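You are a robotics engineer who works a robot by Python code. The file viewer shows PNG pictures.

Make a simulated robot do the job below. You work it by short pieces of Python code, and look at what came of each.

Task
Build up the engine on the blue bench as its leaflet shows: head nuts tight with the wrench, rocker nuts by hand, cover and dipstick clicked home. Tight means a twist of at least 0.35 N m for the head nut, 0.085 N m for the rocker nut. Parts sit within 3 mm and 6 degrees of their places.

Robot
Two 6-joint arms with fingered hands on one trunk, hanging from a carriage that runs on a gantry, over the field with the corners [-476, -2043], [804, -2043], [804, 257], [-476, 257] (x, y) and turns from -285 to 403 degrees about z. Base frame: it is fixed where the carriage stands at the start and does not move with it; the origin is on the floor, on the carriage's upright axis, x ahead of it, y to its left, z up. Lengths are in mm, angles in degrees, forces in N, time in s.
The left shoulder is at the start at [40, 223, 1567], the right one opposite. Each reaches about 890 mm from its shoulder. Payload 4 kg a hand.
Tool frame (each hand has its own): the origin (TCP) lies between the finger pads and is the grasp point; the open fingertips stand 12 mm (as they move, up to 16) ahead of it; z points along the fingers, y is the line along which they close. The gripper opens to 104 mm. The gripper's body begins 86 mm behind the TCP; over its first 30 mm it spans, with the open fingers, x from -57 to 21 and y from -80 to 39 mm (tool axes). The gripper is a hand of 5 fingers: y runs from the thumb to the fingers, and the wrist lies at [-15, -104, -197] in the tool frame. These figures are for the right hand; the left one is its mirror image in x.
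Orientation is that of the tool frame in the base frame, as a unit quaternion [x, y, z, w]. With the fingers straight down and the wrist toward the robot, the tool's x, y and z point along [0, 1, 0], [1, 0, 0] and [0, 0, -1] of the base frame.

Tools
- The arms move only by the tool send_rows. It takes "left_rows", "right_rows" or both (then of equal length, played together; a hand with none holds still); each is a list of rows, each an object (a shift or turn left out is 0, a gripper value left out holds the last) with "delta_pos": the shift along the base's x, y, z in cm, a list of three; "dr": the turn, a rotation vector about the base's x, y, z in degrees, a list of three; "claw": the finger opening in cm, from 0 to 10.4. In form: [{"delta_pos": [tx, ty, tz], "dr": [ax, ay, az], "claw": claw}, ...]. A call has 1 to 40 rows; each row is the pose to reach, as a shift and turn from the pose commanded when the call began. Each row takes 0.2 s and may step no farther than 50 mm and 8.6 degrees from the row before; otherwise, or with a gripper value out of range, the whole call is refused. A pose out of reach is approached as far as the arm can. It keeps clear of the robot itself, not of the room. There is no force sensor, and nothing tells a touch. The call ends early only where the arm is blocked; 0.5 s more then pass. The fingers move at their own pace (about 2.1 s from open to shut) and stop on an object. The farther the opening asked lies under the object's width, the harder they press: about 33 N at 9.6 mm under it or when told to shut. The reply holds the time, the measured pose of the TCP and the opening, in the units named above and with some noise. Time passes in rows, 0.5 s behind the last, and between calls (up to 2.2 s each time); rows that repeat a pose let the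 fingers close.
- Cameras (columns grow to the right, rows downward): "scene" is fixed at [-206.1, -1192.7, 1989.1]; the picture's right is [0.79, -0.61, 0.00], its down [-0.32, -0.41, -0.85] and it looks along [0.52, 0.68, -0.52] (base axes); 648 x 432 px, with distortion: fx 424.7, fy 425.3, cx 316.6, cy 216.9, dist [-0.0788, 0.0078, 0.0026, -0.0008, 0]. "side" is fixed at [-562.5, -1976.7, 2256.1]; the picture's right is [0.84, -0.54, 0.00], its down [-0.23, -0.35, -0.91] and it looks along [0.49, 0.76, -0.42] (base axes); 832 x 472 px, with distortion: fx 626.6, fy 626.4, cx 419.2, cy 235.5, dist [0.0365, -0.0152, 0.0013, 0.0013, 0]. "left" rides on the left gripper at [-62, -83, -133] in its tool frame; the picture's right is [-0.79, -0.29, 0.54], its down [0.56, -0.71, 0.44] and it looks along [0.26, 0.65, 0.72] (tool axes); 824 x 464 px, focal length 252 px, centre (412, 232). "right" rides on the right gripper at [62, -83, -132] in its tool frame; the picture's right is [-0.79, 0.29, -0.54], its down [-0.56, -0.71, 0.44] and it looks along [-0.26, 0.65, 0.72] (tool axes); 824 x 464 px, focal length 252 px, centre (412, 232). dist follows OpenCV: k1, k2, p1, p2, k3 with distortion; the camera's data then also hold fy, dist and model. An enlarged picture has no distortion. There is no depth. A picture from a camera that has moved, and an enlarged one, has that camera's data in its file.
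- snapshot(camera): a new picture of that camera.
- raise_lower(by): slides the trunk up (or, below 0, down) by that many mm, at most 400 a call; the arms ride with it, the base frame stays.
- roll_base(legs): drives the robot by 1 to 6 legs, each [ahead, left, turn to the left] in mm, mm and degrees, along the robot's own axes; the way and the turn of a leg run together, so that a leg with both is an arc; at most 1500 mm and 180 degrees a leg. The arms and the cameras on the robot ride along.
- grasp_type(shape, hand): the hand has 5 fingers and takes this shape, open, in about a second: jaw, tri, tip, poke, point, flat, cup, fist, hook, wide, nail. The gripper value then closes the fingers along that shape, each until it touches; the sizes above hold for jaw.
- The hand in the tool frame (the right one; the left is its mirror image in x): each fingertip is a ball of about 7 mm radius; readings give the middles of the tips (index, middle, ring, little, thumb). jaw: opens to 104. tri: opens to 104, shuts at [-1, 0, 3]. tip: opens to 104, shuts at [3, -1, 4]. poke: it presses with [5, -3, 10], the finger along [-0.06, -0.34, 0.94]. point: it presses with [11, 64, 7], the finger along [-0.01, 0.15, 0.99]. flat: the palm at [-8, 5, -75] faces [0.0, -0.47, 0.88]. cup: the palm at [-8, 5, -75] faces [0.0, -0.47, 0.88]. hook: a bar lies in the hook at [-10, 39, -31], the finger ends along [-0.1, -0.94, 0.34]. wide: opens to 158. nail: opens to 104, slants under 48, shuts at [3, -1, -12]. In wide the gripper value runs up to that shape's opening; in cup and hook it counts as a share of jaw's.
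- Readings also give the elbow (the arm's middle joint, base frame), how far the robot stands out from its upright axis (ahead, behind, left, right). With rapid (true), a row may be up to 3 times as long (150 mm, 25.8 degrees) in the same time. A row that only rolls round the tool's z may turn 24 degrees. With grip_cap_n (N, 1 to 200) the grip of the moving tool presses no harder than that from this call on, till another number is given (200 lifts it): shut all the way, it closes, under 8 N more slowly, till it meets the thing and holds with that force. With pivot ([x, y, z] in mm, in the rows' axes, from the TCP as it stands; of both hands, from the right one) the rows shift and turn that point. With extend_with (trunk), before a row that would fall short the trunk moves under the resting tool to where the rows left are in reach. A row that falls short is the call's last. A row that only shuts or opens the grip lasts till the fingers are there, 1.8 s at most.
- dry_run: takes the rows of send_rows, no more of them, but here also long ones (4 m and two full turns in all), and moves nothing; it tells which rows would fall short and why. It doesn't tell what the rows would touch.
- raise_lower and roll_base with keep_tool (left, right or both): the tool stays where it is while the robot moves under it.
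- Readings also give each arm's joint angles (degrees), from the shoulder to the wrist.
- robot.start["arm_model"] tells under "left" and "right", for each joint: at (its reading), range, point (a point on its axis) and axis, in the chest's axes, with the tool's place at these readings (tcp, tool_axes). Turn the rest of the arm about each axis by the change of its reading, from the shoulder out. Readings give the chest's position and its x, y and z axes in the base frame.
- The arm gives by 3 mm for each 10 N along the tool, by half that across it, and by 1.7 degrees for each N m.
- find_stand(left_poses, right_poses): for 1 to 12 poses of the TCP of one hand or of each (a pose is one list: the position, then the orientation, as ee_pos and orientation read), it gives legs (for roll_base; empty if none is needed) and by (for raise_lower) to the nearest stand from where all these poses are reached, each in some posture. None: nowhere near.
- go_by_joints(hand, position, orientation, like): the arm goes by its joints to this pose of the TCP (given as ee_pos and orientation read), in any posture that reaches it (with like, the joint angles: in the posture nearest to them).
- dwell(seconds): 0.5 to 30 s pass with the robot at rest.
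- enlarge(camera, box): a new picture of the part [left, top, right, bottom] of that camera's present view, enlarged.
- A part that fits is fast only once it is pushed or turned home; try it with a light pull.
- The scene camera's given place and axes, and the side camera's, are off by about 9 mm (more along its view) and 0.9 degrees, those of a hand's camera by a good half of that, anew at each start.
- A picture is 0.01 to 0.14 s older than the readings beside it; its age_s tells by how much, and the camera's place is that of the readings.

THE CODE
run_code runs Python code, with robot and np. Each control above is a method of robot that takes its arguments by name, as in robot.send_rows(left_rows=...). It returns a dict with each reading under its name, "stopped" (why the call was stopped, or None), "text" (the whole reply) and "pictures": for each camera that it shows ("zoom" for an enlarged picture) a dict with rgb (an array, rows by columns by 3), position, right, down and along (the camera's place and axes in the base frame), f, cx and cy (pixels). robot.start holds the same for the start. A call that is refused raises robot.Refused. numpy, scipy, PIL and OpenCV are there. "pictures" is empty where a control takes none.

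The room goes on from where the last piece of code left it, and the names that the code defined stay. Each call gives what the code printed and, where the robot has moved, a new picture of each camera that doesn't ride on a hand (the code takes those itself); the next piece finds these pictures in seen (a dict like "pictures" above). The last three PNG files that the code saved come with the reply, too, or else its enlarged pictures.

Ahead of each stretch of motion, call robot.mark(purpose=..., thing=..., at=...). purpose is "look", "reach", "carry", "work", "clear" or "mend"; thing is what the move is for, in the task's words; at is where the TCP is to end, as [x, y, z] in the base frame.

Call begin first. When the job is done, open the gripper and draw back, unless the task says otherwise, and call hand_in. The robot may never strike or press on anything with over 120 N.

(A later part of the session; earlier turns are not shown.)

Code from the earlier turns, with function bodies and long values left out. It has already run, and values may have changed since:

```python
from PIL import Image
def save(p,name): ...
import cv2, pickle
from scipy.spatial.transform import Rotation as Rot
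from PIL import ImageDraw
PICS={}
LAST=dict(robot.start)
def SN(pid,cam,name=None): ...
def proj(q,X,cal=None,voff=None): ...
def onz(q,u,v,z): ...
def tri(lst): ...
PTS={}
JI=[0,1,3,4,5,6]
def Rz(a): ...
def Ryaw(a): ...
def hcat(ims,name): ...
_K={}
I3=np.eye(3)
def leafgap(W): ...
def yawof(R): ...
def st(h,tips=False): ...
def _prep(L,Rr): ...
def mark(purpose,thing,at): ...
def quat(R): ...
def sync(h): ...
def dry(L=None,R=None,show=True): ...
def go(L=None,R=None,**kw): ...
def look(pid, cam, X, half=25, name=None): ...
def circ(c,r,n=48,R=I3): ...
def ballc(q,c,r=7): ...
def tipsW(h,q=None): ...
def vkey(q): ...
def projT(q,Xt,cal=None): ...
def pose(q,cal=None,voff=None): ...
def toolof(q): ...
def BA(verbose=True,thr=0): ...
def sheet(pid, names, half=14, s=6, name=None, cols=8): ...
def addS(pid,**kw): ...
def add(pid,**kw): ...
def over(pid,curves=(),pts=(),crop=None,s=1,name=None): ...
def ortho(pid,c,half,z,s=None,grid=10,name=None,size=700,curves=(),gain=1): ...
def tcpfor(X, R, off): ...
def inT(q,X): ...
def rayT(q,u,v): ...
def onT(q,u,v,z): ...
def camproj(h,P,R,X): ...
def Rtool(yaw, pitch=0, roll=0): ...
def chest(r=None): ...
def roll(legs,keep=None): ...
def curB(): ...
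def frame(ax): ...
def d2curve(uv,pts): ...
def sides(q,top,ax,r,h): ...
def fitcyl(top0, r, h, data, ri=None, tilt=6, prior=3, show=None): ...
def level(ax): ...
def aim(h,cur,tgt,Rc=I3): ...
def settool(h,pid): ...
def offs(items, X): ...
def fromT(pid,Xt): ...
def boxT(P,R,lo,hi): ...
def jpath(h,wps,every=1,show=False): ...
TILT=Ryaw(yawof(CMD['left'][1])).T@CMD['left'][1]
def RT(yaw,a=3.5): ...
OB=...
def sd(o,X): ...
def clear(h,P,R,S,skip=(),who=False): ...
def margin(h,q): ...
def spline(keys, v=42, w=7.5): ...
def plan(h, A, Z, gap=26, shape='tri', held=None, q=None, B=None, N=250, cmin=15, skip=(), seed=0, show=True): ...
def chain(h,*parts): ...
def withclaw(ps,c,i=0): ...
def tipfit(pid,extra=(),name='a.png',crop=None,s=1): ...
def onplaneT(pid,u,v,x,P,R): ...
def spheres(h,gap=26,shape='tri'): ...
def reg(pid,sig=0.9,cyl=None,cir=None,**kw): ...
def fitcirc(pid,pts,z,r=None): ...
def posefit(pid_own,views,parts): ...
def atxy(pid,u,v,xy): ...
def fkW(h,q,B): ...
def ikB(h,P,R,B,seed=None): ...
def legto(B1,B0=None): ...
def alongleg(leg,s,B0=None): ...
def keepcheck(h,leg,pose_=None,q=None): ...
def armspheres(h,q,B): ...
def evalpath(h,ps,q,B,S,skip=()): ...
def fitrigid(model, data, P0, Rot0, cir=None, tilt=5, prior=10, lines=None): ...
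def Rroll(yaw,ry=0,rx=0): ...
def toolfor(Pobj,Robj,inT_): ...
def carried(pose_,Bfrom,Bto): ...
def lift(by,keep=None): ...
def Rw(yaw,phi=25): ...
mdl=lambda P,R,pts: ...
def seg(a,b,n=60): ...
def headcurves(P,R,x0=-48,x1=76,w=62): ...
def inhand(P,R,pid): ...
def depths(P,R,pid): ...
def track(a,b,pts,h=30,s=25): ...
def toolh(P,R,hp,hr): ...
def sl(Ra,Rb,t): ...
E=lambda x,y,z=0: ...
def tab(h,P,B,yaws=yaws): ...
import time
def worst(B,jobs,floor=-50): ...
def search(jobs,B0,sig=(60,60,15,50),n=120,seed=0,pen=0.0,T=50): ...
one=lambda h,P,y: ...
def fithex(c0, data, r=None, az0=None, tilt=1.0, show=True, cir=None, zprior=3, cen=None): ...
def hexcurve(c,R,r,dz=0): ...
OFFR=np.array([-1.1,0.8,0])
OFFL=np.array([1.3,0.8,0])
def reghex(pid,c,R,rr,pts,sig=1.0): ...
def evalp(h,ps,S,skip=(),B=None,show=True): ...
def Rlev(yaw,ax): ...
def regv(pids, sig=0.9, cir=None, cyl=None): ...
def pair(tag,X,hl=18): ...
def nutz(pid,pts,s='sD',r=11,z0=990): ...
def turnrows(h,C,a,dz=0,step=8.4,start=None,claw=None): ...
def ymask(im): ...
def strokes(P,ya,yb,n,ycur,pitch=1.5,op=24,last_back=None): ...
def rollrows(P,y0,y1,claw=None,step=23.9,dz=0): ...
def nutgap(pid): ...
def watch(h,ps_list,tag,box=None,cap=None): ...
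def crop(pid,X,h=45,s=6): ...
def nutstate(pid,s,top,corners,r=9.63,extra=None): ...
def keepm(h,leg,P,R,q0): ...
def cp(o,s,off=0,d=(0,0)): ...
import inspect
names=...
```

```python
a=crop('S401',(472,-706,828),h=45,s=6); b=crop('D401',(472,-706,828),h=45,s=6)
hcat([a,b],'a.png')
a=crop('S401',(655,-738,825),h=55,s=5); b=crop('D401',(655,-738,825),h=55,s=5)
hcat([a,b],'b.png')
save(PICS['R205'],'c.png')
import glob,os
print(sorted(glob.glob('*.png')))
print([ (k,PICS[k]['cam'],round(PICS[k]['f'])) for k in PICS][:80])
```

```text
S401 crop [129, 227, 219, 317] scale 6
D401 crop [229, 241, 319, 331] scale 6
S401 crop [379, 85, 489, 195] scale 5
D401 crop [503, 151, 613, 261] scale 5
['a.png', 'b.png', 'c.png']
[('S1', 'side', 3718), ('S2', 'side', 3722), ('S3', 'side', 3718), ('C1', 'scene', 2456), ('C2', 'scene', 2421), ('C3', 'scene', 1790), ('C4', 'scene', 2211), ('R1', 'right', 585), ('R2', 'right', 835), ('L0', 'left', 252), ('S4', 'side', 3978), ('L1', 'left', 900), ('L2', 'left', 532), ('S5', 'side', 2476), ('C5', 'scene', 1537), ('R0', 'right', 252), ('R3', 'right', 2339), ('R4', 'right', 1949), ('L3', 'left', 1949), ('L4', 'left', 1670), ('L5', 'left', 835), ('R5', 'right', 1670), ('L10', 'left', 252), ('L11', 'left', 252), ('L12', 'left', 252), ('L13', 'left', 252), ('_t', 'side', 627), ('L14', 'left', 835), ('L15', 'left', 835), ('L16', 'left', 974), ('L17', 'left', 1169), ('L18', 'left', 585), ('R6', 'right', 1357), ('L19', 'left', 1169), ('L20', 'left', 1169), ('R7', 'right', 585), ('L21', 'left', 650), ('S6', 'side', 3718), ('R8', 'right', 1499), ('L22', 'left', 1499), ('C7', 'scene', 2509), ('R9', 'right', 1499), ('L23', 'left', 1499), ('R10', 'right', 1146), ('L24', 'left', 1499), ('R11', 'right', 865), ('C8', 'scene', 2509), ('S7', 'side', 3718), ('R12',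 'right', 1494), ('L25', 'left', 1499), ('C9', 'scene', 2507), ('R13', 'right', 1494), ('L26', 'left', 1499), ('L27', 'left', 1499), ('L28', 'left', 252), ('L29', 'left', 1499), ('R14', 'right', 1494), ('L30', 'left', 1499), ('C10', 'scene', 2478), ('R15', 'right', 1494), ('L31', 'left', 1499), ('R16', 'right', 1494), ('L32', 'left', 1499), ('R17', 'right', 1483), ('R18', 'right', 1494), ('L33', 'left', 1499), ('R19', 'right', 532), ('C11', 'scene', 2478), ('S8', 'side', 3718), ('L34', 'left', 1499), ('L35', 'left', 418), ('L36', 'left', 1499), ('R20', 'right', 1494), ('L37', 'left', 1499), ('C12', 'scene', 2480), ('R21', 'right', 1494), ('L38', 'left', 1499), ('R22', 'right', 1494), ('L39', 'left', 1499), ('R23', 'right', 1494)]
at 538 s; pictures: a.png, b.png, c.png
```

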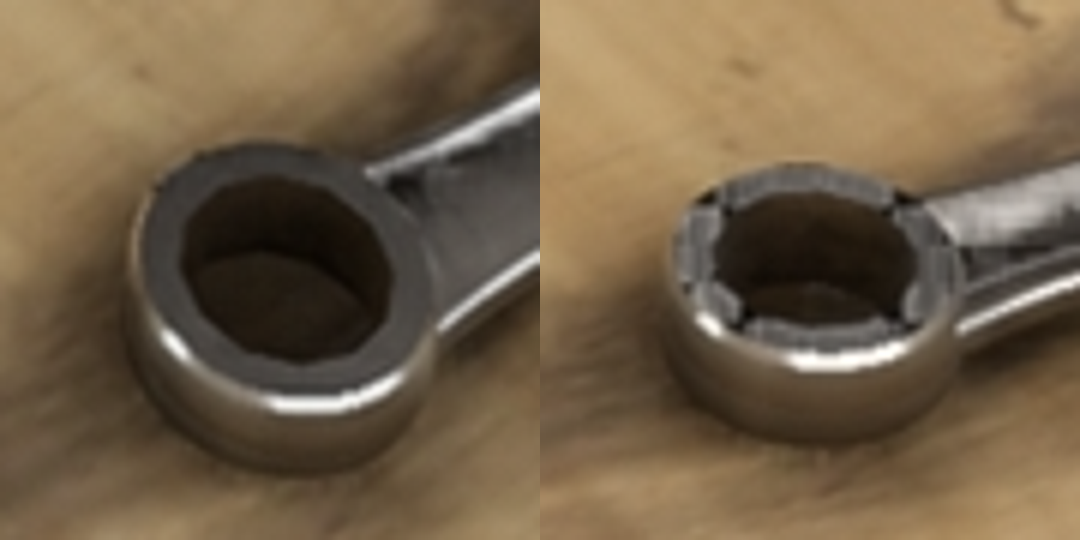

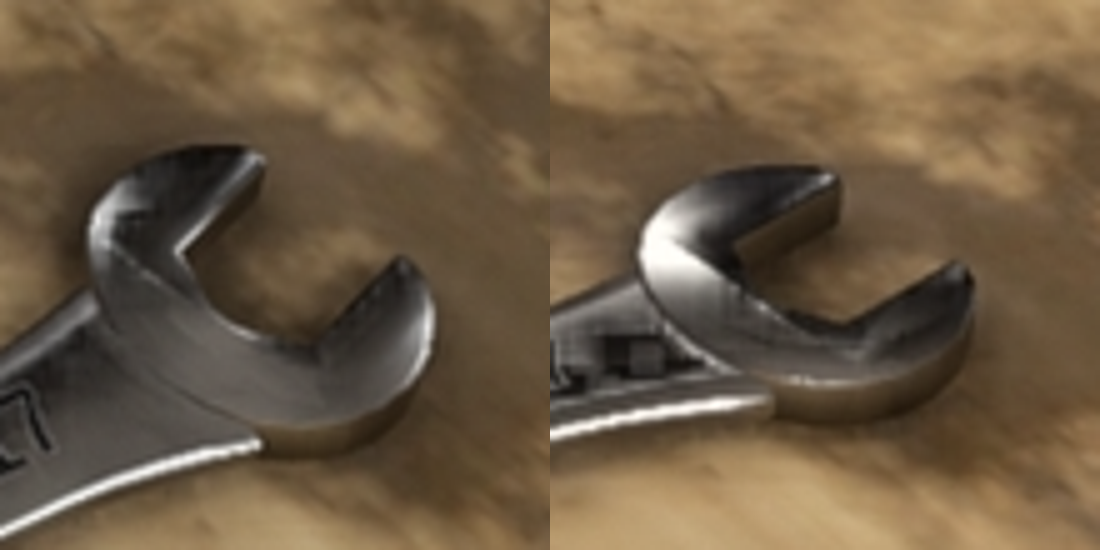

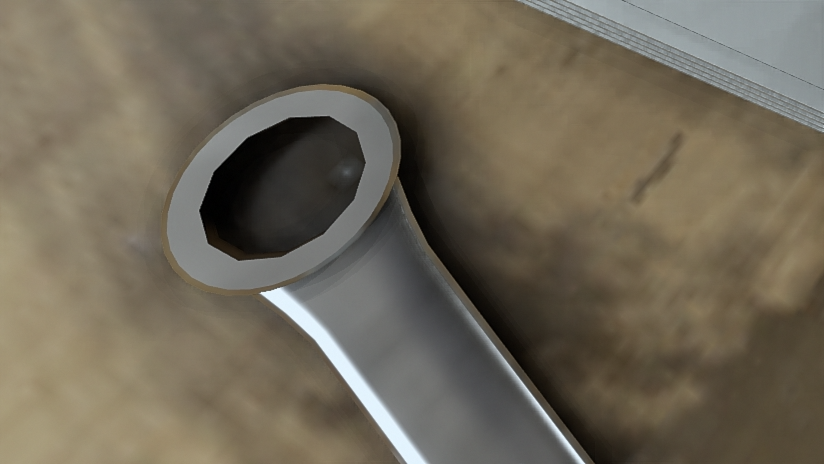

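```python
pts=[(330,116),(357,132),(365,162),(356,198),(326,235),(282,257),(239,260),(207,243),(200,210),(214,171),(247,138),(291,118)]
for z in (828,830,832):
    X=np.array([onz('R205',u+.5,v+.5,z) for u,v in pts]); c=X.mean(0); d=X-c
    print(z,c,np.linalg.norm(d,axis=1).round(1),np.degrees(np.arctan2(d[:,1],d[:,0])).round(0))
ring=tri([('R205',*proj('R205',c)),('S401',129+288/6,227+268/6),('D401',229+(815-540)/6,241+258/6)]); print(ring)
for pid,u,v in [('S401',129+288/6,227+268/6),('D401',229+(815-540)/6,241+258/6)]: print(onz(pid,u,v,ring[2]))
print(pose(PICS['R205'])[0])
ims=[Image.fromarray(PICS[k]['rgb']).resize((412,232)) for k in ['L1','L2','R1','R2','L3','L4','L14','L15','L16','L17','L18','L19']]
o=Image.new('RGB',(412*4,232*3))
for i,im in enumerate(ims): o.paste(im,(412*(i%4),232*(i//4)))
o.save('a.png')
```

```text
828 [ 470.44 -708.47  828.  ] [ 9.9  9.9  9.8 10.  10.3 10.   9.9 10.1  9.9 10.   9.9  9.8] [ 110.   81.   51.   22.   -9.  -39.  -70. -101. -130. -159.  171.  140.]
830 [ 470.53 -708.32  830.  ] [ 9.8  9.9  9.7 10.  10.2  9.9  9.8 10.   9.9 10.   9.9  9.7] [ 110.   81.   51.   22.   -9.  -39.  -70. -101. -130. -159.  171.  140.]
832 [ 470.62 -708.17  832.  ] [ 9.8  9.8  9.6  9.9 10.1  9.8  9.7  9.9  9.8  9.9  9.8  9.6] [ 110.   81.   51.   22.   -9.  -39.  -70. -101. -130. -159.  171.  140.]
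[ 470.69 -708.22  831.86]
[ 470.84 -708.19  831.86]
[ 470.61 -708.33  831.86]
[ 482.56 -689.12 1088.97]
at 538 s; pictures: a.png
```

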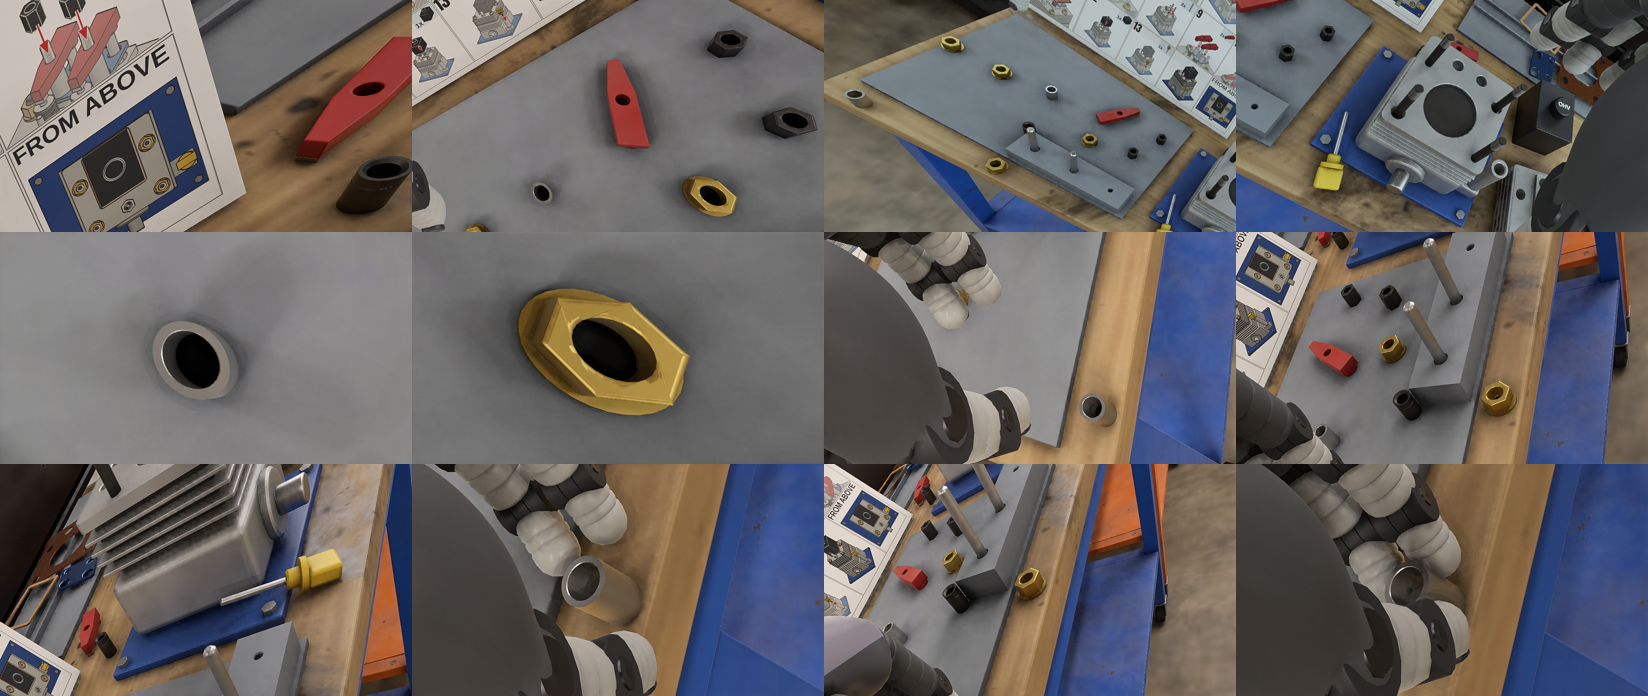

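```python
c=[]
for k,q in PICS.items():
    if k=='_t': continue
    p,R=pose(q)
    X=np.array([760,40,955.]); Y=(X-p)@R
    if Y[2]>0:
        u=proj(q,X); H,Wd=q['rgb'].shape[:2]
        if 20<u[0]<Wd-20 and 20<u[1]<H-20: c.append((round(q['f']/Y[2],2),k,u.round(0)))
c.sort(key=lambda x:-x[0]); print(c[:10])
for n,(s,k,u) in zip('ab',c[:2]): save(PICS[k],n+'.png')
SN('L400','left','c.png')
```

```text
[(np.float64(1.88), 'R10', array([688., 272.])), (np.float64(1.48), 'L232', array([199., 378.])), (np.float64(1.42), 'R11', array([519., 377.])), (np.float64(1.35), 'D274', array([682.,  35.])), (np.float64(1.03), 'R256', array([777., 350.])), (np.float64(0.97), 'R223', array([796., 146.])), (np.float64(0.96), 'R7', array([348., 162.])), (np.float64(0.92), 'L42', array([144., 245.])), (np.float64(0.9), 'S5', array([315., 167.])), (np.float64(0.89), 'L0', array([338., 225.]))]
at 538 s; pictures: a.png, b.png, c.png
```

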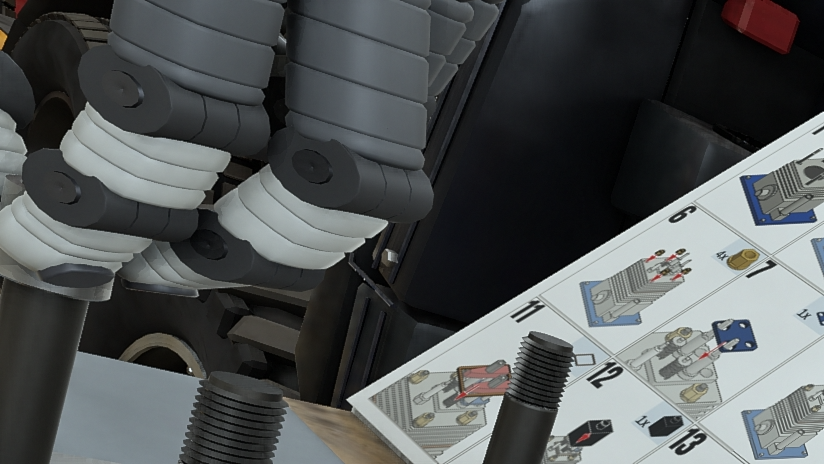

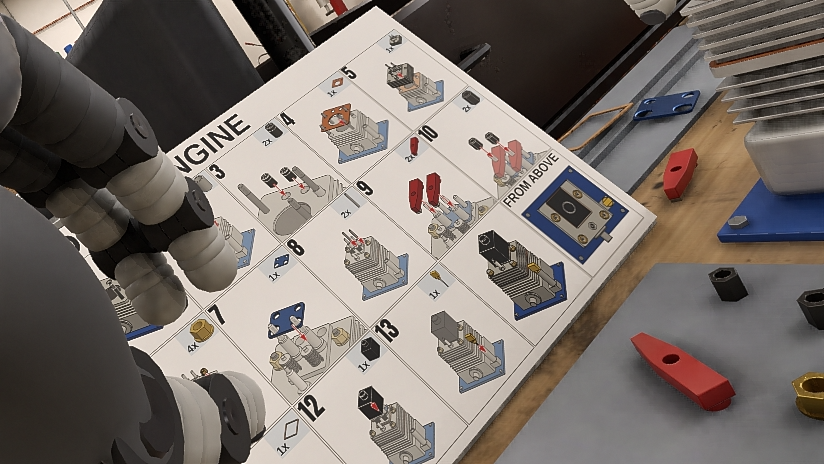

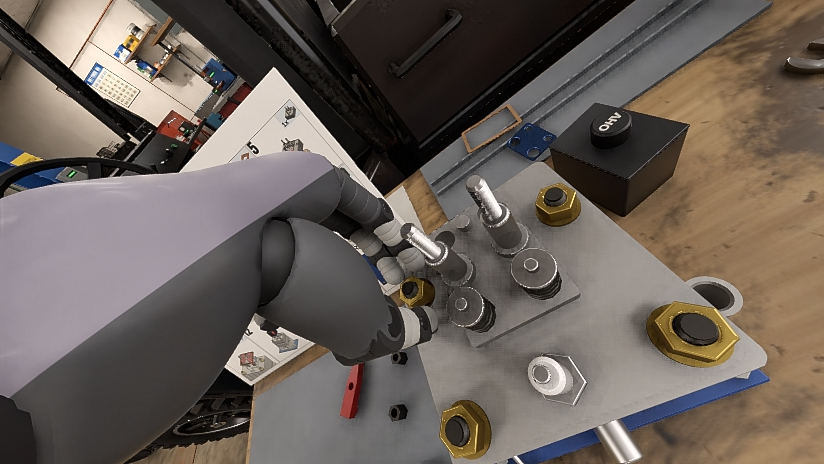

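```python
def bestviews(X,n=10,m=20):
    c=[]; X=np.array(X,float)
    for k,q in PICS.items():
        if k=='_t': continue
        p,R=pose(q); Y=(X-p)@R
        if Y[2]>0:
            u=proj(q,X); H,Wd=q['rgb'].shape[:2]; d=X-p
            if m<u[0]<Wd-m and m<u[1]<H-m: c.append((round(float(q['f']/Y[2]),2),k,u.round(0).tolist(),'az %.0f el %.0f'%(np.degrees(np.arctan2(d[1],d[0])),np.degrees(np.arctan2(-d[2],np.hypot(d[0],d[1]))))))
    c.sort(key=lambda x:-x[0]); return c[:n]
for X in [(471,-708,828),(560,-723,826),(650,-738,826)]:
    print(X); [print('  ',c) for c in bestviews(X,12)]
```

```text
(471, -708, 828)
   (6.17, 'R205', [292.0, 185.0], 'az -121 el 85')
   (3.86, 'R214', [231.0, 316.0], 'az 20 el 68')
   (3.86, 'R218', [164.0, 312.0], 'az 22 el 68')
   (3.78, 'R209', [98.0, 401.0], 'az -114 el 85')
   (3.72, 'R219', [144.0, 309.0], 'az 23 el 70')
   (3.67, 'R220', [159.0, 298.0], 'az 25 el 69')
   (3.58, 'L210', [768.0, 208.0], 'az -90 el 21')
   (3.55, 'R221', [134.0, 309.0], 'az 20 el 71')
   (3.48, 'R212', [68.0, 338.0], 'az 20 el 78')
   (3.37, 'R213', [216.0, 305.0], 'az 23 el 70')
   (3.3, 'R224', [120.0, 297.0], 'az 22 el 73')
   (2.46, 'L50', [576.0, 64.0], 'az -93 el 47')
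(560, -723, 826)
   (5.51, 'R31', [232.0, 436.0], 'az 26 el 57')
   (2.99, 'L210', [303.0, 333.0], 'az -83 el 21')
   (2.21, 'L66', [516.0, 225.0], 'az -83 el 21')
   (2.18, 'L65', [564.0, 326.0], 'az -83 el 21')
   (2.17, 'L64', [577.0, 358.0], 'az -83 el 21')
   (2.15, 'L63', [591.0, 394.0], 'az -83 el 21')
   (2.09, 'R225', [176.0, 436.0], 'az 1 el 59')
   (1.96, 'L50', [309.0, 60.0], 'az -77 el 45')
   (1.87, 'S4', [500.0, 357.0], 'az 48 el 40')
   (1.83, 'S210', [515.0, 409.0], 'az 32 el 52')
   (1.82, 'S201', [531.0, 373.0], 'az 32 el 52')
   (1.82, 'S206', [529.0, 397.0], 'az 32 el 52')
(650, -738, 826)
   (4.05, 'R31', [618.0, 172.0], 'az 14 el 47')
   (2.33, 'L249', [493.0, 315.0], 'az -71 el 18')
   (2.33, 'L259', [642.0, 428.0], 'az -71 el 18')
   (1.89, 'L66', [266.0, 288.0], 'az -76 el 20')
   (1.87, 'R30', [732.0, 330.0], 'az 14 el 47')
   (1.87, 'L65', [316.0, 389.0], 'az -76 el 20')
   (1.86, 'L64', [330.0, 420.0], 'az -76 el 20')
   (1.85, 'S4', [647.0, 312.0], 'az 46 el 39')
   (1.74, 'D313', [550.0, 202.0], 'az 46 el 39')
   (1.73, 'D201', [744.0, 352.0], 'az 46 el 39')
   (1.73, 'D210', [733.0, 393.0], 'az 46 el 39')
   (1.73, 'D215', [703.0, 304.0], 'az 46 el 39')
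at 538 s; pictures: none, as the robot has not moved
```

```python
save(PICS['L210'],'a.png'); save(PICS['R31'],'b.png'); save(PICS['L249'],'c.png')
```

```text
at 538 s; pictures: a.png, b.png, c.png
```

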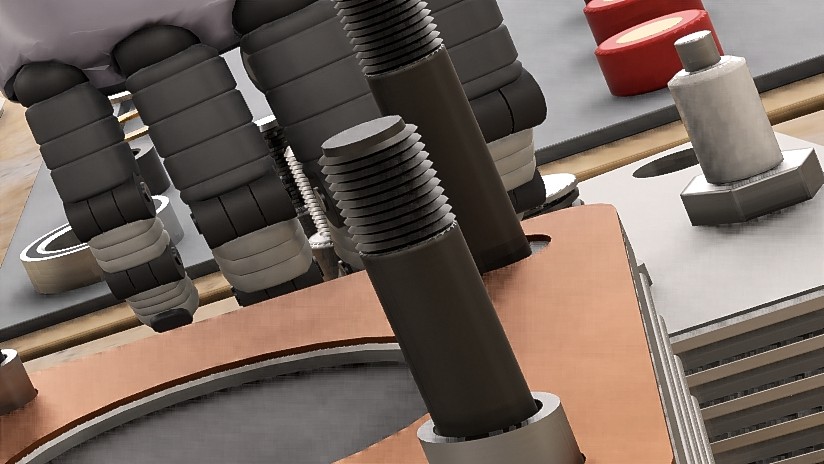

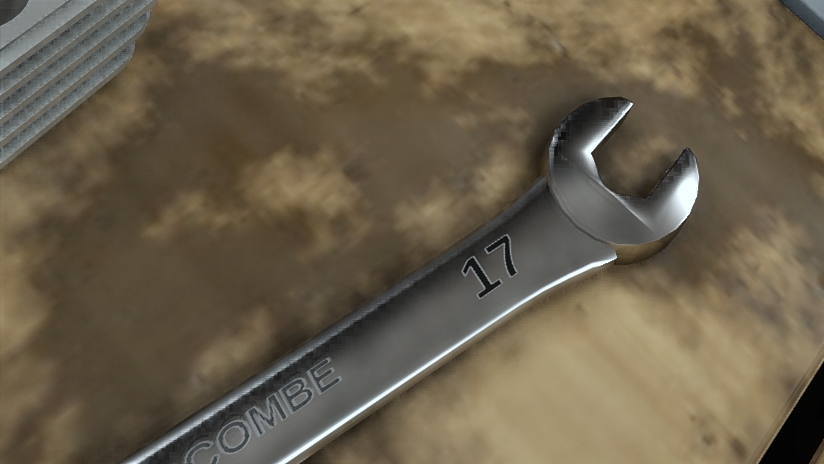

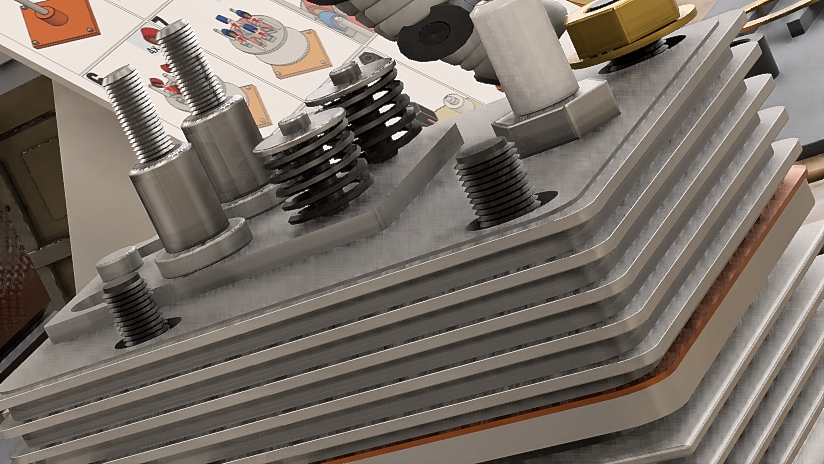

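```python
S=lambda u,v:('S401',379+u/5,85+v/5); D=lambda u,v:('D401',503+(u-550)/5,151+v/5)
J={}
for n,r,s,d in [('tipL',(632,103),(263,160),(838,180)),('inL',(591,152),(182,255),(735,250)),('inR',(649,199),(318,345),(858,322)),('tipR',(687,147),(400,257),(955,262))]:
    l=[('R31',r[0]+.5,r[1]+.5),S(*s),D(*d)]; X=tri(l); J[n]=X; print(n,X,[(proj(p,X)-[u,v]).round(1) for p,u,v in l], onz('R31',r[0]+.5,r[1]+.5,826.5))
print(np.linalg.norm(J['tipL']-J['tipR']),np.linalg.norm(J['inL']-J['inR']))
for z in (826,828):
    print('R31 left edge',[onz('R31',u,v,z).round(1) for u,v in [(122,463),(300,348),(480,228)]])
    print('R31 right top edge',[onz('R31',u,v,z).round(1) for u,v in [(286,463),(420,376),(540,293)]])
    print('R205 edges',[onz('R205',u,v,z).round(1) for u,v in [(318,345),(400,463),(432,250),(594,463)]])
a=crop('S401',(545,-721,826),h=45,s=6); b=crop('D401',(545,-721,826),h=45,s=6); hcat([a,b],'a.png')
look('L401','left',(640,-736,826),half=40,name='b.png')
```

```text
tipL [ 664.66 -728.11  827.93] [array([-0.7, -0.1]), array([0.3, 0.3]), array([-0. , -0.2])] [ 666.15 -727.86  826.5 ]
inL [ 647.51 -730.08  826.87] [array([-1.1,  1.2]), array([0.1, 0. ]), array([ 0.2, -0.4])] [ 648.26 -729.96  826.5 ]
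inR [ 649.85 -747.99  827.3 ] [array([-0. , -1.8]), array([0.9, 0.2]), array([-0.7,  0.4])] [ 650.24 -748.13  826.5 ]
tipR [ 666.7  -746.17  827.64] [array([-0.8,  0.5]), array([0.5, 0.1]), array([-0.1, -0.2])] [ 668.07 -746.01  826.5 ]
18.170089535637306 18.071902957441367
R31 left edge [array([ 546.1, -713.8,  826. ]), array([ 576.5, -719. ,  826. ]), array([ 616.8, -725.2,  826. ])]
R31 right top edge [array([ 563.5, -733.4,  826. ]), array([ 588.7, -739.2,  826. ]), array([ 616.6, -744.8,  826. ])]
R205 edges [array([ 491.8, -720. ,  826. ]), array([ 513.9, -724.5,  826. ]), array([ 494.7, -704.1,  826. ]), array([ 538.9, -712. ,  826. ])]
R31 left edge [array([ 545.1, -714.4,  828. ]), array([ 575.2, -719.6,  828. ]), array([ 615.3, -725.7,  828. ])]
R31 right top edge [array([ 562.3, -733.9,  828. ]), array([ 587.3, -739.7,  828. ]), array([ 615. , -745.2,  828. ])]
R205 edges [array([ 491.8, -719.7,  828. ]), array([ 513.7, -724.2,  828. ]), array([ 494.6, -704. ,  828. ]), array([ 538.5, -711.8,  828. ])]
S401 crop [239, 176, 329, 266] scale 6
D401 crop [347, 211, 437, 301] scale 6
at 538 s; pictures: a.png, b.png
```

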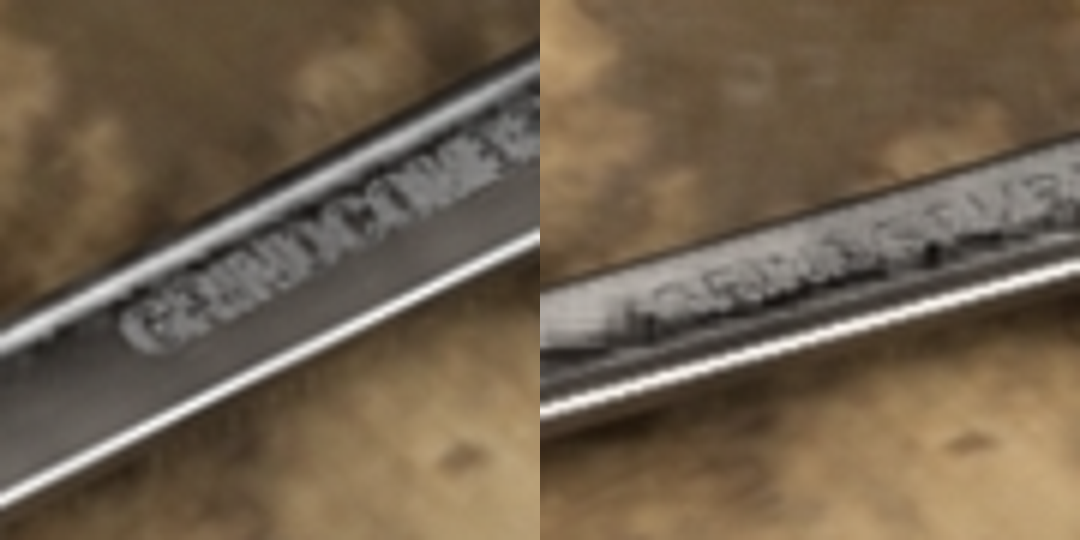

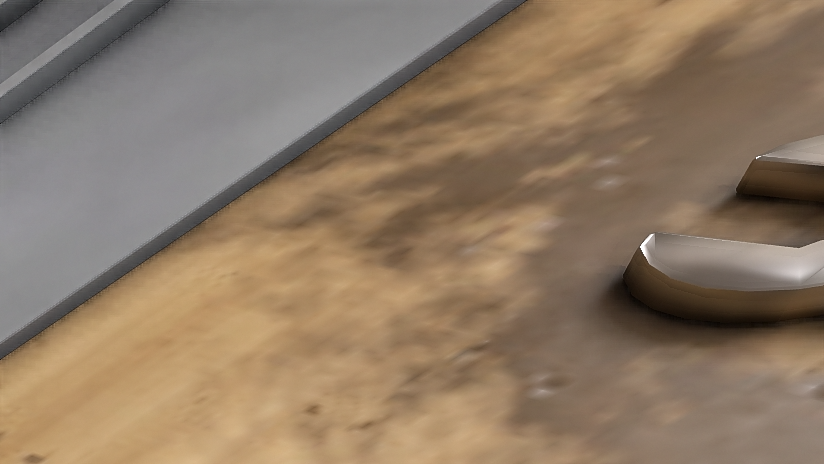

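```python
print(LAST['text'])
print(TILT, OFFR, OFFL)
NUT={k:PTS['s'+k][:2].copy() for k in 'ABCD'}
def wpose(hand,k,h,Lg=90,z=996):
    psi=h-90 if hand=='left' else h+90
    return (np.r_[NUT[k]+Lg*np.array([np.cos(np.radians(h)),np.sin(np.radians(h))]),z],psi)
def jobs_for(hand,lst): return [one(hand,*wpose(hand,k,h)) for k,hs in lst for h in hs]
PK=np.array([566.3,-724.4,833.3])
JL=[one('left',PK,80.4)]+jobs_for('left',[('D',(199,135)),('A',(127,60)),('B',(138,50)),('C',(-5,-70))])
print('left all',search(JL,[160,-800,-10,1500],n=150,T=25))
JR=[one('right',PK,-99.6)]+jobs_for('right',[('C',(-65,-145)),('D',(-101,-170)),('A',(187,125))])
print('right CDA',search(JR,[130,-380,-5,1500],n=150,T=20))
```

```text
t: 538.3
left_ee_pos: [572.6, -351.7, 993.7]
left_orientation: [0.708, 0.707, -0.002, -0.001]
left_finger_gap: 22.3
left_shape: tri
left_fingertips: [[-7.3, 18.2, 4.1], [10.3, 19.0, 4.1], [25.8, -7.6, -56.5], [42.1, -8.6, -61.7], [0.3, -19.8, 3.3]]
left_joint angles: [8.5, 5.7, 0.0, 75.1, -24.4, -60.1, 56.3]
left_elbow: [216.2, -152.9, 1222.4]
right_ee_pos: [-212.4, -848.6, 1081.0]
right_orientation: [0.983, 0.183, -0.002, -0.001]
right_finger_gap: 25.1
right_shape: tri
right_fingertips: [[6.8, 19.3, 3.2], [-10.5, 19.1, 3.1], [-26.2, -6.8, -56.2], [-42.7, -10.0, -62.3], [0.2, -19.7, 3.5]]
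right_joint angles: [-37.8, 59.8, 0.0, 108.4, 13.1, -38.8, 63.1]
right_elbow: [-470.9, -552.9, 1402.8]
left joints allow a turn about the tool's z of: [130.0, -90.0]
trunk travel left (down, up): [-732.0, 68.0]
robot x, y, heading: [-60.4, -233.2, -48.2]
stands out: [551.0, 113.0, 448.0, 596.0]
chest position: [-55.4, -234.2, 1558.8]
chest axes: [[0.6684, -0.7438, -0.0001], [0.7438, 0.6684, 0.0001], [0.0, -0.0001, 1.0]]
[[ 1.   -0.   -0.  ]
 [ 0.    1.    0.06]
 [ 0.   -0.06  1.  ]] [-1.1  0.8  0. ] [1.3 0.8 0. ]
left all (array([ 160., -800.,  -10., 1500.]), -99, 147)
right CDA (array([ 130., -380.,   -5., 1500.]), -99, 81)
at 538 s; pictures: none, as the robot has not moved
```

```python
def show(J,B): print(B,[ (round(yawof(o[0][1])),ikB(h,*o[0],B)[0]) for h,o in J])
for B in ([160,-800,-10,1500],[200,-800,-10,1450],[130,-850,10,1480],[200,-900,10,1480],[100,-600,-30,1500],[30,-480,-36,1490]): show(JL,B)
for B in ([130,-380,-5,1500],[200,-380,-10,1450],[200,-450,-30,1450],[150,-300,-20,1500],[41,-120,21,1558]): show(JR,B)
```

```text
[160, -800, -10, 1500] [(80, np.float64(-8.7)), (109, np.float64(2.8)), (45, np.float64(10.0)), (37, -99), (-30, -99), (48, np.float64(11.2)), (-40, np.float64(6.2)), (-95, np.float64(16.2)), (-160, -99)]
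[200, -800, -10, 1450] [(80, -99), (109, np.float64(-0.5)), (45, -99), (37, -99), (-30, -99), (48, -99), (-40, -99), (-95, np.float64(16.4)), (-160, -99)]
[130, -850, 10, 1480] [(80, -99), (109, np.float64(0.7)), (45, np.float64(25.9)), (37, np.float64(21.4)), (-30, np.float64(21.0)), (48, np.float64(30.8)), (-40, -99), (-95, -99), (-160, -99)]
[200, -900, 10, 1480] [(80, -99), (109, np.float64(10.3)), (45, np.float64(21.7)), (37, np.float64(7.8)), (-30, np.float64(13.9)), (48, np.float64(20.1)), (-40, np.float64(20.3)), (-95, np.float64(7.0)), (-160, -99)]
[100, -600, -30, 1500] [(80, -99), (109, -99), (45, np.float64(6.8)), (37, np.float64(3.7)), (-30, -99), (48, np.float64(18.9)), (-40, -99), (-95, np.float64(19.9)), (-160, -99)]
[30, -480, -36, 1490] [(80, -99), (109, -99), (45, np.float64(-2.5)), (37, np.float64(17.1)), (-30, np.float64(7.5)), (48, np.float64(20.7)), (-40, np.float64(8.9)), (-95, np.float64(26.6)), (-160, -99)]
[130, -380, -5, 1500] [(-100, np.float64(9.3)), (25, np.float64(-5.2)), (-55, -99), (-11, -99), (-80, -99), (-83, -99), (-145, -99)]
[200, -380, -10, 1450] [(-100, np.float64(1.7)), (25, -99), (-55, -99), (-11, -99), (-80, -99), (-83, -99), (-145, -99)]
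[200, -450, -30, 1450] [(-100, -99), (25, -99), (-55, -99), (-11, -99), (-80, -99), (-83, -99), (-145, -99)]
[150, -300, -20, 1500] [(-100, -99), (25, np.float64(-5.8)), (-55, -99), (-11, -99), (-80, -99), (-83, -99), (-145, -99)]
[41, -120, 21, 1558] [(-100, -99), (25, np.float64(15.1)), (-55, np.float64(31.5)), (-11, np.float64(18.4)), (-80, np.float64(21.2)), (-83, np.float64(7.8)), (-145, -99)]
at 538 s; pictures: none, as the robot has not moved
```

```python
def bfk(h,q):
    ax,pt,K,K2,at,tcp,TA,_=_K[h]; d=np.radians(q-at); N=len(q)
    R=np.broadcast_to(I3,(N,3,3)); t=np.zeros((N,3)); pts=[];axs=[]
    for i in JI:
        P=R@pt[i]+t; pts.append(P); axs.append(R@ax[i])
        R=R@(I3+np.sin(d[:,i])[:,None,None]*K[i]+(1-np.cos(d[:,i]))[:,None,None]*K2[i]); t=P-R@pt[i]
    return R@tcp+t,R@TA,np.stack(pts,1),np.stack(axs,1)
def bik(h,P,R,q,it=22):
    rg=_K[h][7]; q=q.copy()
    for k in range(it+1):
        p,r,pts,axs=bfk(h,q); M=R@r.transpose(0,2,1)
        v=np.stack([M[:,2,1]-M[:,1,2],M[:,0,2]-M[:,2,0],M[:,1,0]-M[:,0,1]],1)/2; s=np.linalg.norm(v,axis=1)+1e-12; a=np.arctan2(s,(np.trace(M,axis1=1,axis2=2)-1)/2)
        e=np.concatenate([P-p,v*(a/s*200)[:,None]],1)
        if k==it: break
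        Jt=np.concatenate([np.cross(axs,p[:,None]-pts),axs*200],2)
        dq=np.degrees(np.linalg.solve(Jt@Jt.transpose(0,2,1)+np.eye(6)*4,Jt@e[...,None])[...,0]); dq*=np.minimum(1,20/(np.abs(dq).max(1)+1e-9))[:,None]
        q[:,JI]+=dq; q=np.clip(q,rg[:,0],rg[:,1])
    return q,np.linalg.norm(e,axis=1)
def bmargin(h,q):
    rg=_K[h][7]; m=np.minimum(q-rg[:,0],rg[:,1]-q)[:,JI].min(1)-4
    return np.minimum.reduce([m,-q[:,5]-10,q[:,3]-15,(72-q[:,1])/1.5,q[:,1]+13+np.maximum(0,q[:,0])*.15])
def bjob(h,P,R,Bs):
    Rb=Rot.from_euler('z',Bs[:,2:3],degrees=True).as_matrix(); Rt=Rb.transpose(0,2,1)
    Pc=(Rt@(np.array(P,float)-Bs[:,[0,1,3]])[...,None])[...,0]; Rc=Rt@R
    sg=1 if h=='right' else -1; y=(yawof(R)-Bs[:,2]+180)%360-180; best=np.full(len(Bs),-99.)
    for a in (0,60,-60):
        ix=np.where(best<0)[0]
        if not len(ix): break
        q0=np.tile([0,20,0,80,a,-55,0.],(len(ix),1)); q0[:,6]=np.clip(-sg*y[ix],-160,160)
        q,e=bik(h,Pc[ix],Rc[ix],q0); best[ix]=np.maximum(best[ix],np.where(e<.5,bmargin(h,q),-99))
    return best
def gsearch(jobs,lo,hi,N=3000,floor=0,seed=0,rounds=2,top=6):
    rng=np.random.default_rng(seed); lo=np.array(lo,float);hi=np.array(hi,float); Bs=lo+(hi-lo)*rng.random((N,4))
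    for r in range(rounds):
        w=np.full(len(Bs),99.)
        for j,(h,o) in enumerate(jobs):
            m=np.max([bjob(h,P,R,Bs) for P,R in o],0); w=np.minimum(w,m); k=w>floor
            if not k.any(): print('none at job',j); return None
            Bs,w=Bs[k],w[k]
        i=np.argsort(-w); Bs,w=Bs[i],w[i]
        if r<rounds-1:
            print('feasible',len(Bs)); b=Bs[:12]; Bs=np.clip(np.r_[b,b[rng.integers(len(b),size=500)]+rng.normal(size=(500,4))*[30,30,7,20]],lo,hi); floor=w[0]-4
    for B,x in zip(Bs[:top],w): print(B.round(0),round(x,1))
    return Bs[0]
t0=time.time()
lo,hi=[-250,-1000,-80,1400],[280,150,80,1620]
print('L all'); gsearch(JL,lo,hi,N=6000,floor=-10); print(time.time()-t0)
print('R CDA+pick'); gsearch(JR,lo,hi,N=6000,floor=-10); print(time.time()-t0)
print('R CDA'); gsearch(JR[1:],lo,hi,N=3000,floor=-10); print(time.time()-t0)
print('L ABC'); gsearch(JL[3:],lo,hi,N=3000,floor=-10); print(time.time()-t0)
print('L DAB'); gsearch(JL[1:7],lo,hi,N=3000,floor=-10); print(time.time()-t0)
```

```text
L all
none at job 8
4.670650005340576
R CDA+pick
feasible 3
[  78. -579.   68. 1620.] 0.7
[  76. -547.   68. 1620.] 0.5
[  71. -539.   67. 1620.] 0.3
[  84. -536.   69. 1620.] -0.0
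[  94. -550.   70. 1620.] -0.2
[  87. -585.   72. 1620.] -0.2
10.398461103439331
R CDA
feasible 19
[  28.  -96.    8. 1620.] 4.4
[  32. -100.    9. 1620.] 4.1
[  80.  -36.    2. 1618.] 3.6
[  58.  -72.    5. 1616.] 3.6
[  89.  -33.    0. 1617.] 3.2
[  12. -115.    9. 1620.] 2.4
13.562556028366089
L ABC
feasible 25
[  92. -477.  -34. 1597.] 9.9
[ 157. -676.   -6. 1612.] 9.5
[  63. -221.  -79. 1602.] 9.4
[  80. -469.  -38. 1596.] 9.3
[  65. -478.  -34. 1583.] 8.8
[  96. -454.  -37. 1600.] 8.7
17.027454137802124
L DAB
feasible 43
[  92. -763.  -20. 1614.] 11.3
[ 161. -856.   -1. 1534.] 11.1
[ 132. -792.  -18. 1618.] 11.0
[ 166. -811.  -15. 1617.] 10.9
[ 186. -851.   -3. 1565.] 10.6
[ 163. -810.   -9. 1602.] 10.5
19.630212545394897
at 538 s; pictures: none, as the robot has not moved
```

```python
from scipy.interpolate import RegularGridInterpolator as RGI
gx=np.arange(40,841,40.);gy=np.arange(-400,921,40.);gz=np.arange(-820,-379,40.);gw=np.arange(-180,181,15.)
G=np.stack(np.meshgrid(gx,gy,gz,indexing='ij'),-1).reshape(-1,3)
TABM=np.full((len(G),len(gw)),-99.); t0=time.time()
near=np.linalg.norm(G-[40,223,0],axis=1)<960
def tabyaw(j):
    y=gw[j]; R=np.broadcast_to(Ryaw(y),(len(G),3,3)); best=np.full(len(G),-99.)
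    for a in (0,60,-60):
        ix=np.where((best<0)&near)[0]; q0=np.tile([0,20,0,80,a,-55,np.clip(y,-160,160)],(len(ix),1)).astype(float)
        q,e=bik('left',G[ix],R[ix],q0,18); best[ix]=np.maximum(best[ix],np.where(e<.8,bmargin('left',q),-99))
    TABM[:,j]=best
jdone=0
while jdone<len(gw) and time.time()-t0<50: tabyaw(jdone); jdone+=1
print(jdone,time.time()-t0)
```

```text
18 51.65388321876526
at 538 s; pictures: none, as the robot has not moved
```

```python
while jdone<len(gw): tabyaw(jdone); jdone+=1
TI=RGI((gx,gy,gz,gw),np.maximum(TABM,-30).reshape(len(gx),len(gy),len(gz),len(gw)),bounds_error=False,fill_value=-30)
def tm(h,P,yaw,Bs):
    Bs=np.atleast_2d(Bs); a=np.radians(Bs[:,2]); d=np.array(P,float)-Bs[:,[0,1,3]]; sg=1 if h=='left' else -1
    x=np.cos(a)*d[:,0]+np.sin(a)*d[:,1]; y=-np.sin(a)*d[:,0]+np.cos(a)*d[:,1]
    return TI(np.stack([x,sg*y,d[:,2],(sg*(yaw-Bs[:,2])+180)%360-180],1))
rng=np.random.default_rng(0); lo=np.array([-250,-1000,-90.]);hi=np.array([280,200,90.])
B3=lo+(hi-lo)*rng.random((15000,3)); ZS=[1440,1480,1520,1560,1615]
Bs=np.concatenate([np.c_[B3,np.full(len(B3),z)] for z in ZS])
OPT={'A':[(67,20),(127,55),(187,115),(247,175)],'B':[(78,15),(138,65)],'C':[(-5,-75),(-65,-135)],'D':[(-41,-110),(-101,-170),(-161,-230)]}
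def np_(k,h,Lg=90): return np.r_[NUT[k]+Lg*np.array([np.cos(np.radians(h)),np.sin(np.radians(h))]),996]
RES={}
for name,hand,off in [('L-index','left',-90),('L-little','left',90),('R-index','right',90),('R-little','right',-90)]:
    m={}
    for k,l in OPT.items():
        mm=np.array([np.min([tm(hand,np_(k,h),h+off,Bs) for h in np.linspace(a,b,3)],0) for a,b in l]); m[k]=mm.max(0).reshape(len(ZS),-1); m[k+'i']=mm.argmax(0).reshape(len(ZS),-1)
    m['P']=np.minimum(tm(hand,PK,170.4+off,Bs),tm(hand,PK+[0,0,60],170.4+off,Bs)).reshape(len(ZS),-1); RES[name]=m
    for combo in ['PABCD','ABCD','PABC','PABD','PACD','PBCD','PCD','PAB','PAD','PBC']:
        w=np.min([m[k].max(0) for k in combo],0); i=w.argmax()
        print(name,combo,B3[i].round(0),round(w[i],1),[(k,ZS[m[k][:,i].argmax()],OPT[k][m[k+'i'][m[k][:,i].argmax(),i]] if k!='P' else '') for k in combo] if w[i]>3 else '')
```

```text
L-index PABCD [  79. -697.  -34.] 1.1 
L-index ABCD [ 154. -166.  -74.] 12.0 [('A', 1615, (67, 20)), ('B', 1560, (78, 15)), ('C', 1615, (-5, -75)), ('D', 1615, (-41, -110))]
L-index PABC [  79. -697.  -34.] 1.1 
L-index PABD [  10. -733.  -28.] 4.9 [('P', 1440, ''), ('A', 1615, (187, 115)), ('B', 1560, (138, 65)), ('D', 1615, (-161, -230))]
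L-index PACD [  51. -653.  -38.] 3.3 [('P', 1440, ''), ('A', 1615, (187, 115)), ('C', 1615, (-5, -75)), ('D', 1615, (-161, -230))]
L-index PBCD [  79. -697.  -34.] 1.1 
L-index PCD [  81. -730.  -50.] 10.9 [('P', 1560, ''), ('C', 1615, (-5, -75)), ('D', 1615, (-41, -110))]
L-index PAB [  10. -733.  -28.] 4.9 [('P', 1440, ''), ('A', 1615, (187, 115)), ('B', 1560, (138, 65))]
L-index PAD [  21. -940.  -21.] 10.6 [('P', 1480, ''), ('A', 1615, (247, 175)), ('D', 1615, (-161, -230))]
L-index PBC [  79. -697.  -34.] 1.1 
L-little PABCD [  41. -301.  -71.] 11.8 [('P', 1440, ''), ('A', 1615, (127, 55)), ('B', 1615, (138, 65)), ('C', 1560, (-65, -135)), ('D', 1615, (-161, -230))]
L-little ABCD [  77. -115.  -85.] 15.2 [('A', 1615, (187, 115)), ('B', 1615, (138, 65)), ('C', 1560, (-65, -135)), ('D', 1520, (-161, -230))]
L-little PABC [ 143. -150.  -86.] 14.1 [('P', 1440, ''), ('A', 1615, (127, 55)), ('B', 1615, (138, 65)), ('C', 1615, (-65, -135))]
L-little PABD [  41. -301.  -71.] 11.8 [('P', 1440, ''), ('A', 1615, (127, 55)), ('B', 1615, (138, 65)), ('D', 1615, (-161, -230))]
L-little PACD [  -2. -510.  -43.] 17.4 [('P', 1440, ''), ('A', 1615, (247, 175)), ('C', 1480, (-65, -135)), ('D', 1615, (-161, -230))]
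L-little PBCD [  41. -301.  -71.] 11.8 [('P', 1440, ''), ('B', 1615, (138, 65)), ('C', 1560, (-65, -135)), ('D', 1615, (-161, -230))]
L-little PCD [ -23. -717.  -29.] 26.2 [('P', 1440, ''), ('C', 1615, (-65, -135)), ('D', 1560, (-41, -110))]
L-little PAB [ 143. -150.  -86.] 15.3 [('P', 1440, ''), ('A', 1615, (127, 55)), ('B', 1615, (138, 65))]
L-little PAD [  -2. -510.  -43.] 17.4 [('P', 1440, ''), ('A', 1615, (247, 175)), ('D', 1615, (-161, -230))]
L-little PBC [ 143. -150.  -86.] 14.1 [('P', 1440, ''), ('B', 1615, (138, 65)), ('C', 1615, (-65, -135))]
R-index PABCD [  92. -448.   54.] 11.2 [('P', 1560, ''), ('A', 1615, (67, 20)), ('B', 1615, (78, 15)), ('C', 1560, (-5, -75)), ('D', 1615, (-41, -110))]
R-index ABCD [  67. -620.   78.] 12.6 [('A', 1615, (67, 20)), ('B', 1520, (78, 15)), ('C', 1615, (-65, -135)), ('D', 1615, (-41, -110))]
R-index PABC [ 124. -458.   54.] 13.6 [('P', 1615, ''), ('A', 1615, (67, 20)), ('B', 1615, (78, 15)), ('C', 1560, (-5, -75))]
R-index PABD [  92. -448.   54.] 11.2 [('P', 1560, ''), ('A', 1615, (67, 20)), ('B', 1615, (78, 15)), ('D', 1615, (-41, -110))]
R-index PACD [  40. -451.   50.] 15.3 [('P', 1560, ''), ('A', 1615, (67, 20)), ('C', 1615, (-5, -75)), ('D', 1560, (-41, -110))]
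R-index PBCD [ 110. -370.   40.] 11.6 [('P', 1560, ''), ('B', 1615, (78, 15)), ('C', 1615, (-5, -75)), ('D', 1615, (-41, -110))]
R-index PCD [ 197. -146.   -3.] 25.2 [('P', 1480, ''), ('C', 1615, (-5, -75)), ('D', 1560, (-41, -110))]
R-index PAB [ 124. -458.   54.] 13.6 [('P', 1615, ''), ('A', 1615, (67, 20)), ('B', 1615, (78, 15))]
R-index PAD [  40. -451.   50.] 15.3 [('P', 1560, ''), ('A', 1615, (67, 20)), ('D', 1560, (-41, -110))]
R-index PBC [ 124. -458.   54.] 13.6 [('P', 1615, ''), ('B', 1615, (78, 15)), ('C', 1560, (-5, -75))]
R-little PABCD [ 105. -628.   70.] 4.7 [('P', 1615, ''), ('A', 1560, (67, 20)), ('B', 1615, (138, 65)), ('C', 1615, (-65, -135)), ('D', 1615, (-101, -170))]
R-little ABCD [ 102. -702.   87.] 16.2 [('A', 1520, (247, 175)), ('B', 1560, (138, 65)), ('C', 1615, (-65, -135)), ('D', 1615, (-101, -170))]
R-little PABC [ 105. -628.   70.] 4.7 [('P', 1615, ''), ('A', 1560, (67, 20)), ('B', 1615, (138, 65)), ('C', 1615, (-65, -135))]
R-little PABD [ -21. -658.   64.] 14.1 [('P', 1560, ''), ('A', 1560, (247, 175)), ('B', 1440, (138, 65)), ('D', 1615, (-101, -170))]
R-little PACD [ 105. -628.   70.] 4.7 [('P', 1615, ''), ('A', 1560, (67, 20)), ('C', 1615, (-65, -135)), ('D', 1615, (-101, -170))]
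R-little PBCD [ 105. -628.   70.] 4.7 [('P', 1615, ''), ('B', 1615, (138, 65)), ('C', 1615, (-65, -135)), ('D', 1615, (-101, -170))]
R-little PCD [ 244. -872.   79.] 6.3 [('P', 1480, ''), ('C', 1615, (-65, -135)), ('D', 1615, (-41, -110))]
R-little PAB [ -21. -658.   64.] 14.1 [('P', 1560, ''), ('A', 1560, (247, 175)), ('B', 1440, (138, 65))]
R-little PAD [  64. -991.   84.] 16.8 [('P', 1440, ''), ('A', 1440, (247, 175)), ('D', 1520, (-101, -170))]
R-little PBC [ 105. -628.   70.] 4.7 [('P', 1615, ''), ('B', 1615, (138, 65)), ('C', 1615, (-65, -135))]
at 538 s; pictures: none, as the robot has not moved
```

```python
I=Image.fromarray(PICS['R31']['rgb']).crop((520,80,720,280)).resize((1000,1000),Image.BICUBIC); I.save('a.png')
def rect(pid,c,half,z,s=8,az=0):
    # plan view of plane z around c
    n=int(2*half*s); g=(np.arange(n)+.5)/s-half; U,V=np.meshgrid(g,-g); X=np.stack([U,V,0*U],-1)@Rz(az).T+[c[0],c[1],z]
    uv=proj(pid,X).astype(np.float32)-.5
    return cv2.remap(PICS[pid]['rgb'],uv[...,0],uv[...,1],cv2.INTER_CUBIC)
def gridim(im,half,s,step=5):
    I=Image.fromarray(im); d=ImageDraw.Draw(I)
    for a in np.arange(-(half//step)*step,half+.1,step):
        for b in np.arange(-(half//step)*step,half+.1,step):
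            u,v=(a+half)*s,(half-b)*s; r=2 if (a or b) else 5; d.line([u-r,v,u+r,v],fill=(0,255,0)); d.line([u,v-r,u,v+r],fill=(0,255,0))
    return I
hcat([gridim(rect(p,(655,-738),30,827.5,9,6.4),30,9) for p in ('R31','S401','L401')],'b.png')
```

```text
at 538 s; pictures: a.png, b.png
```

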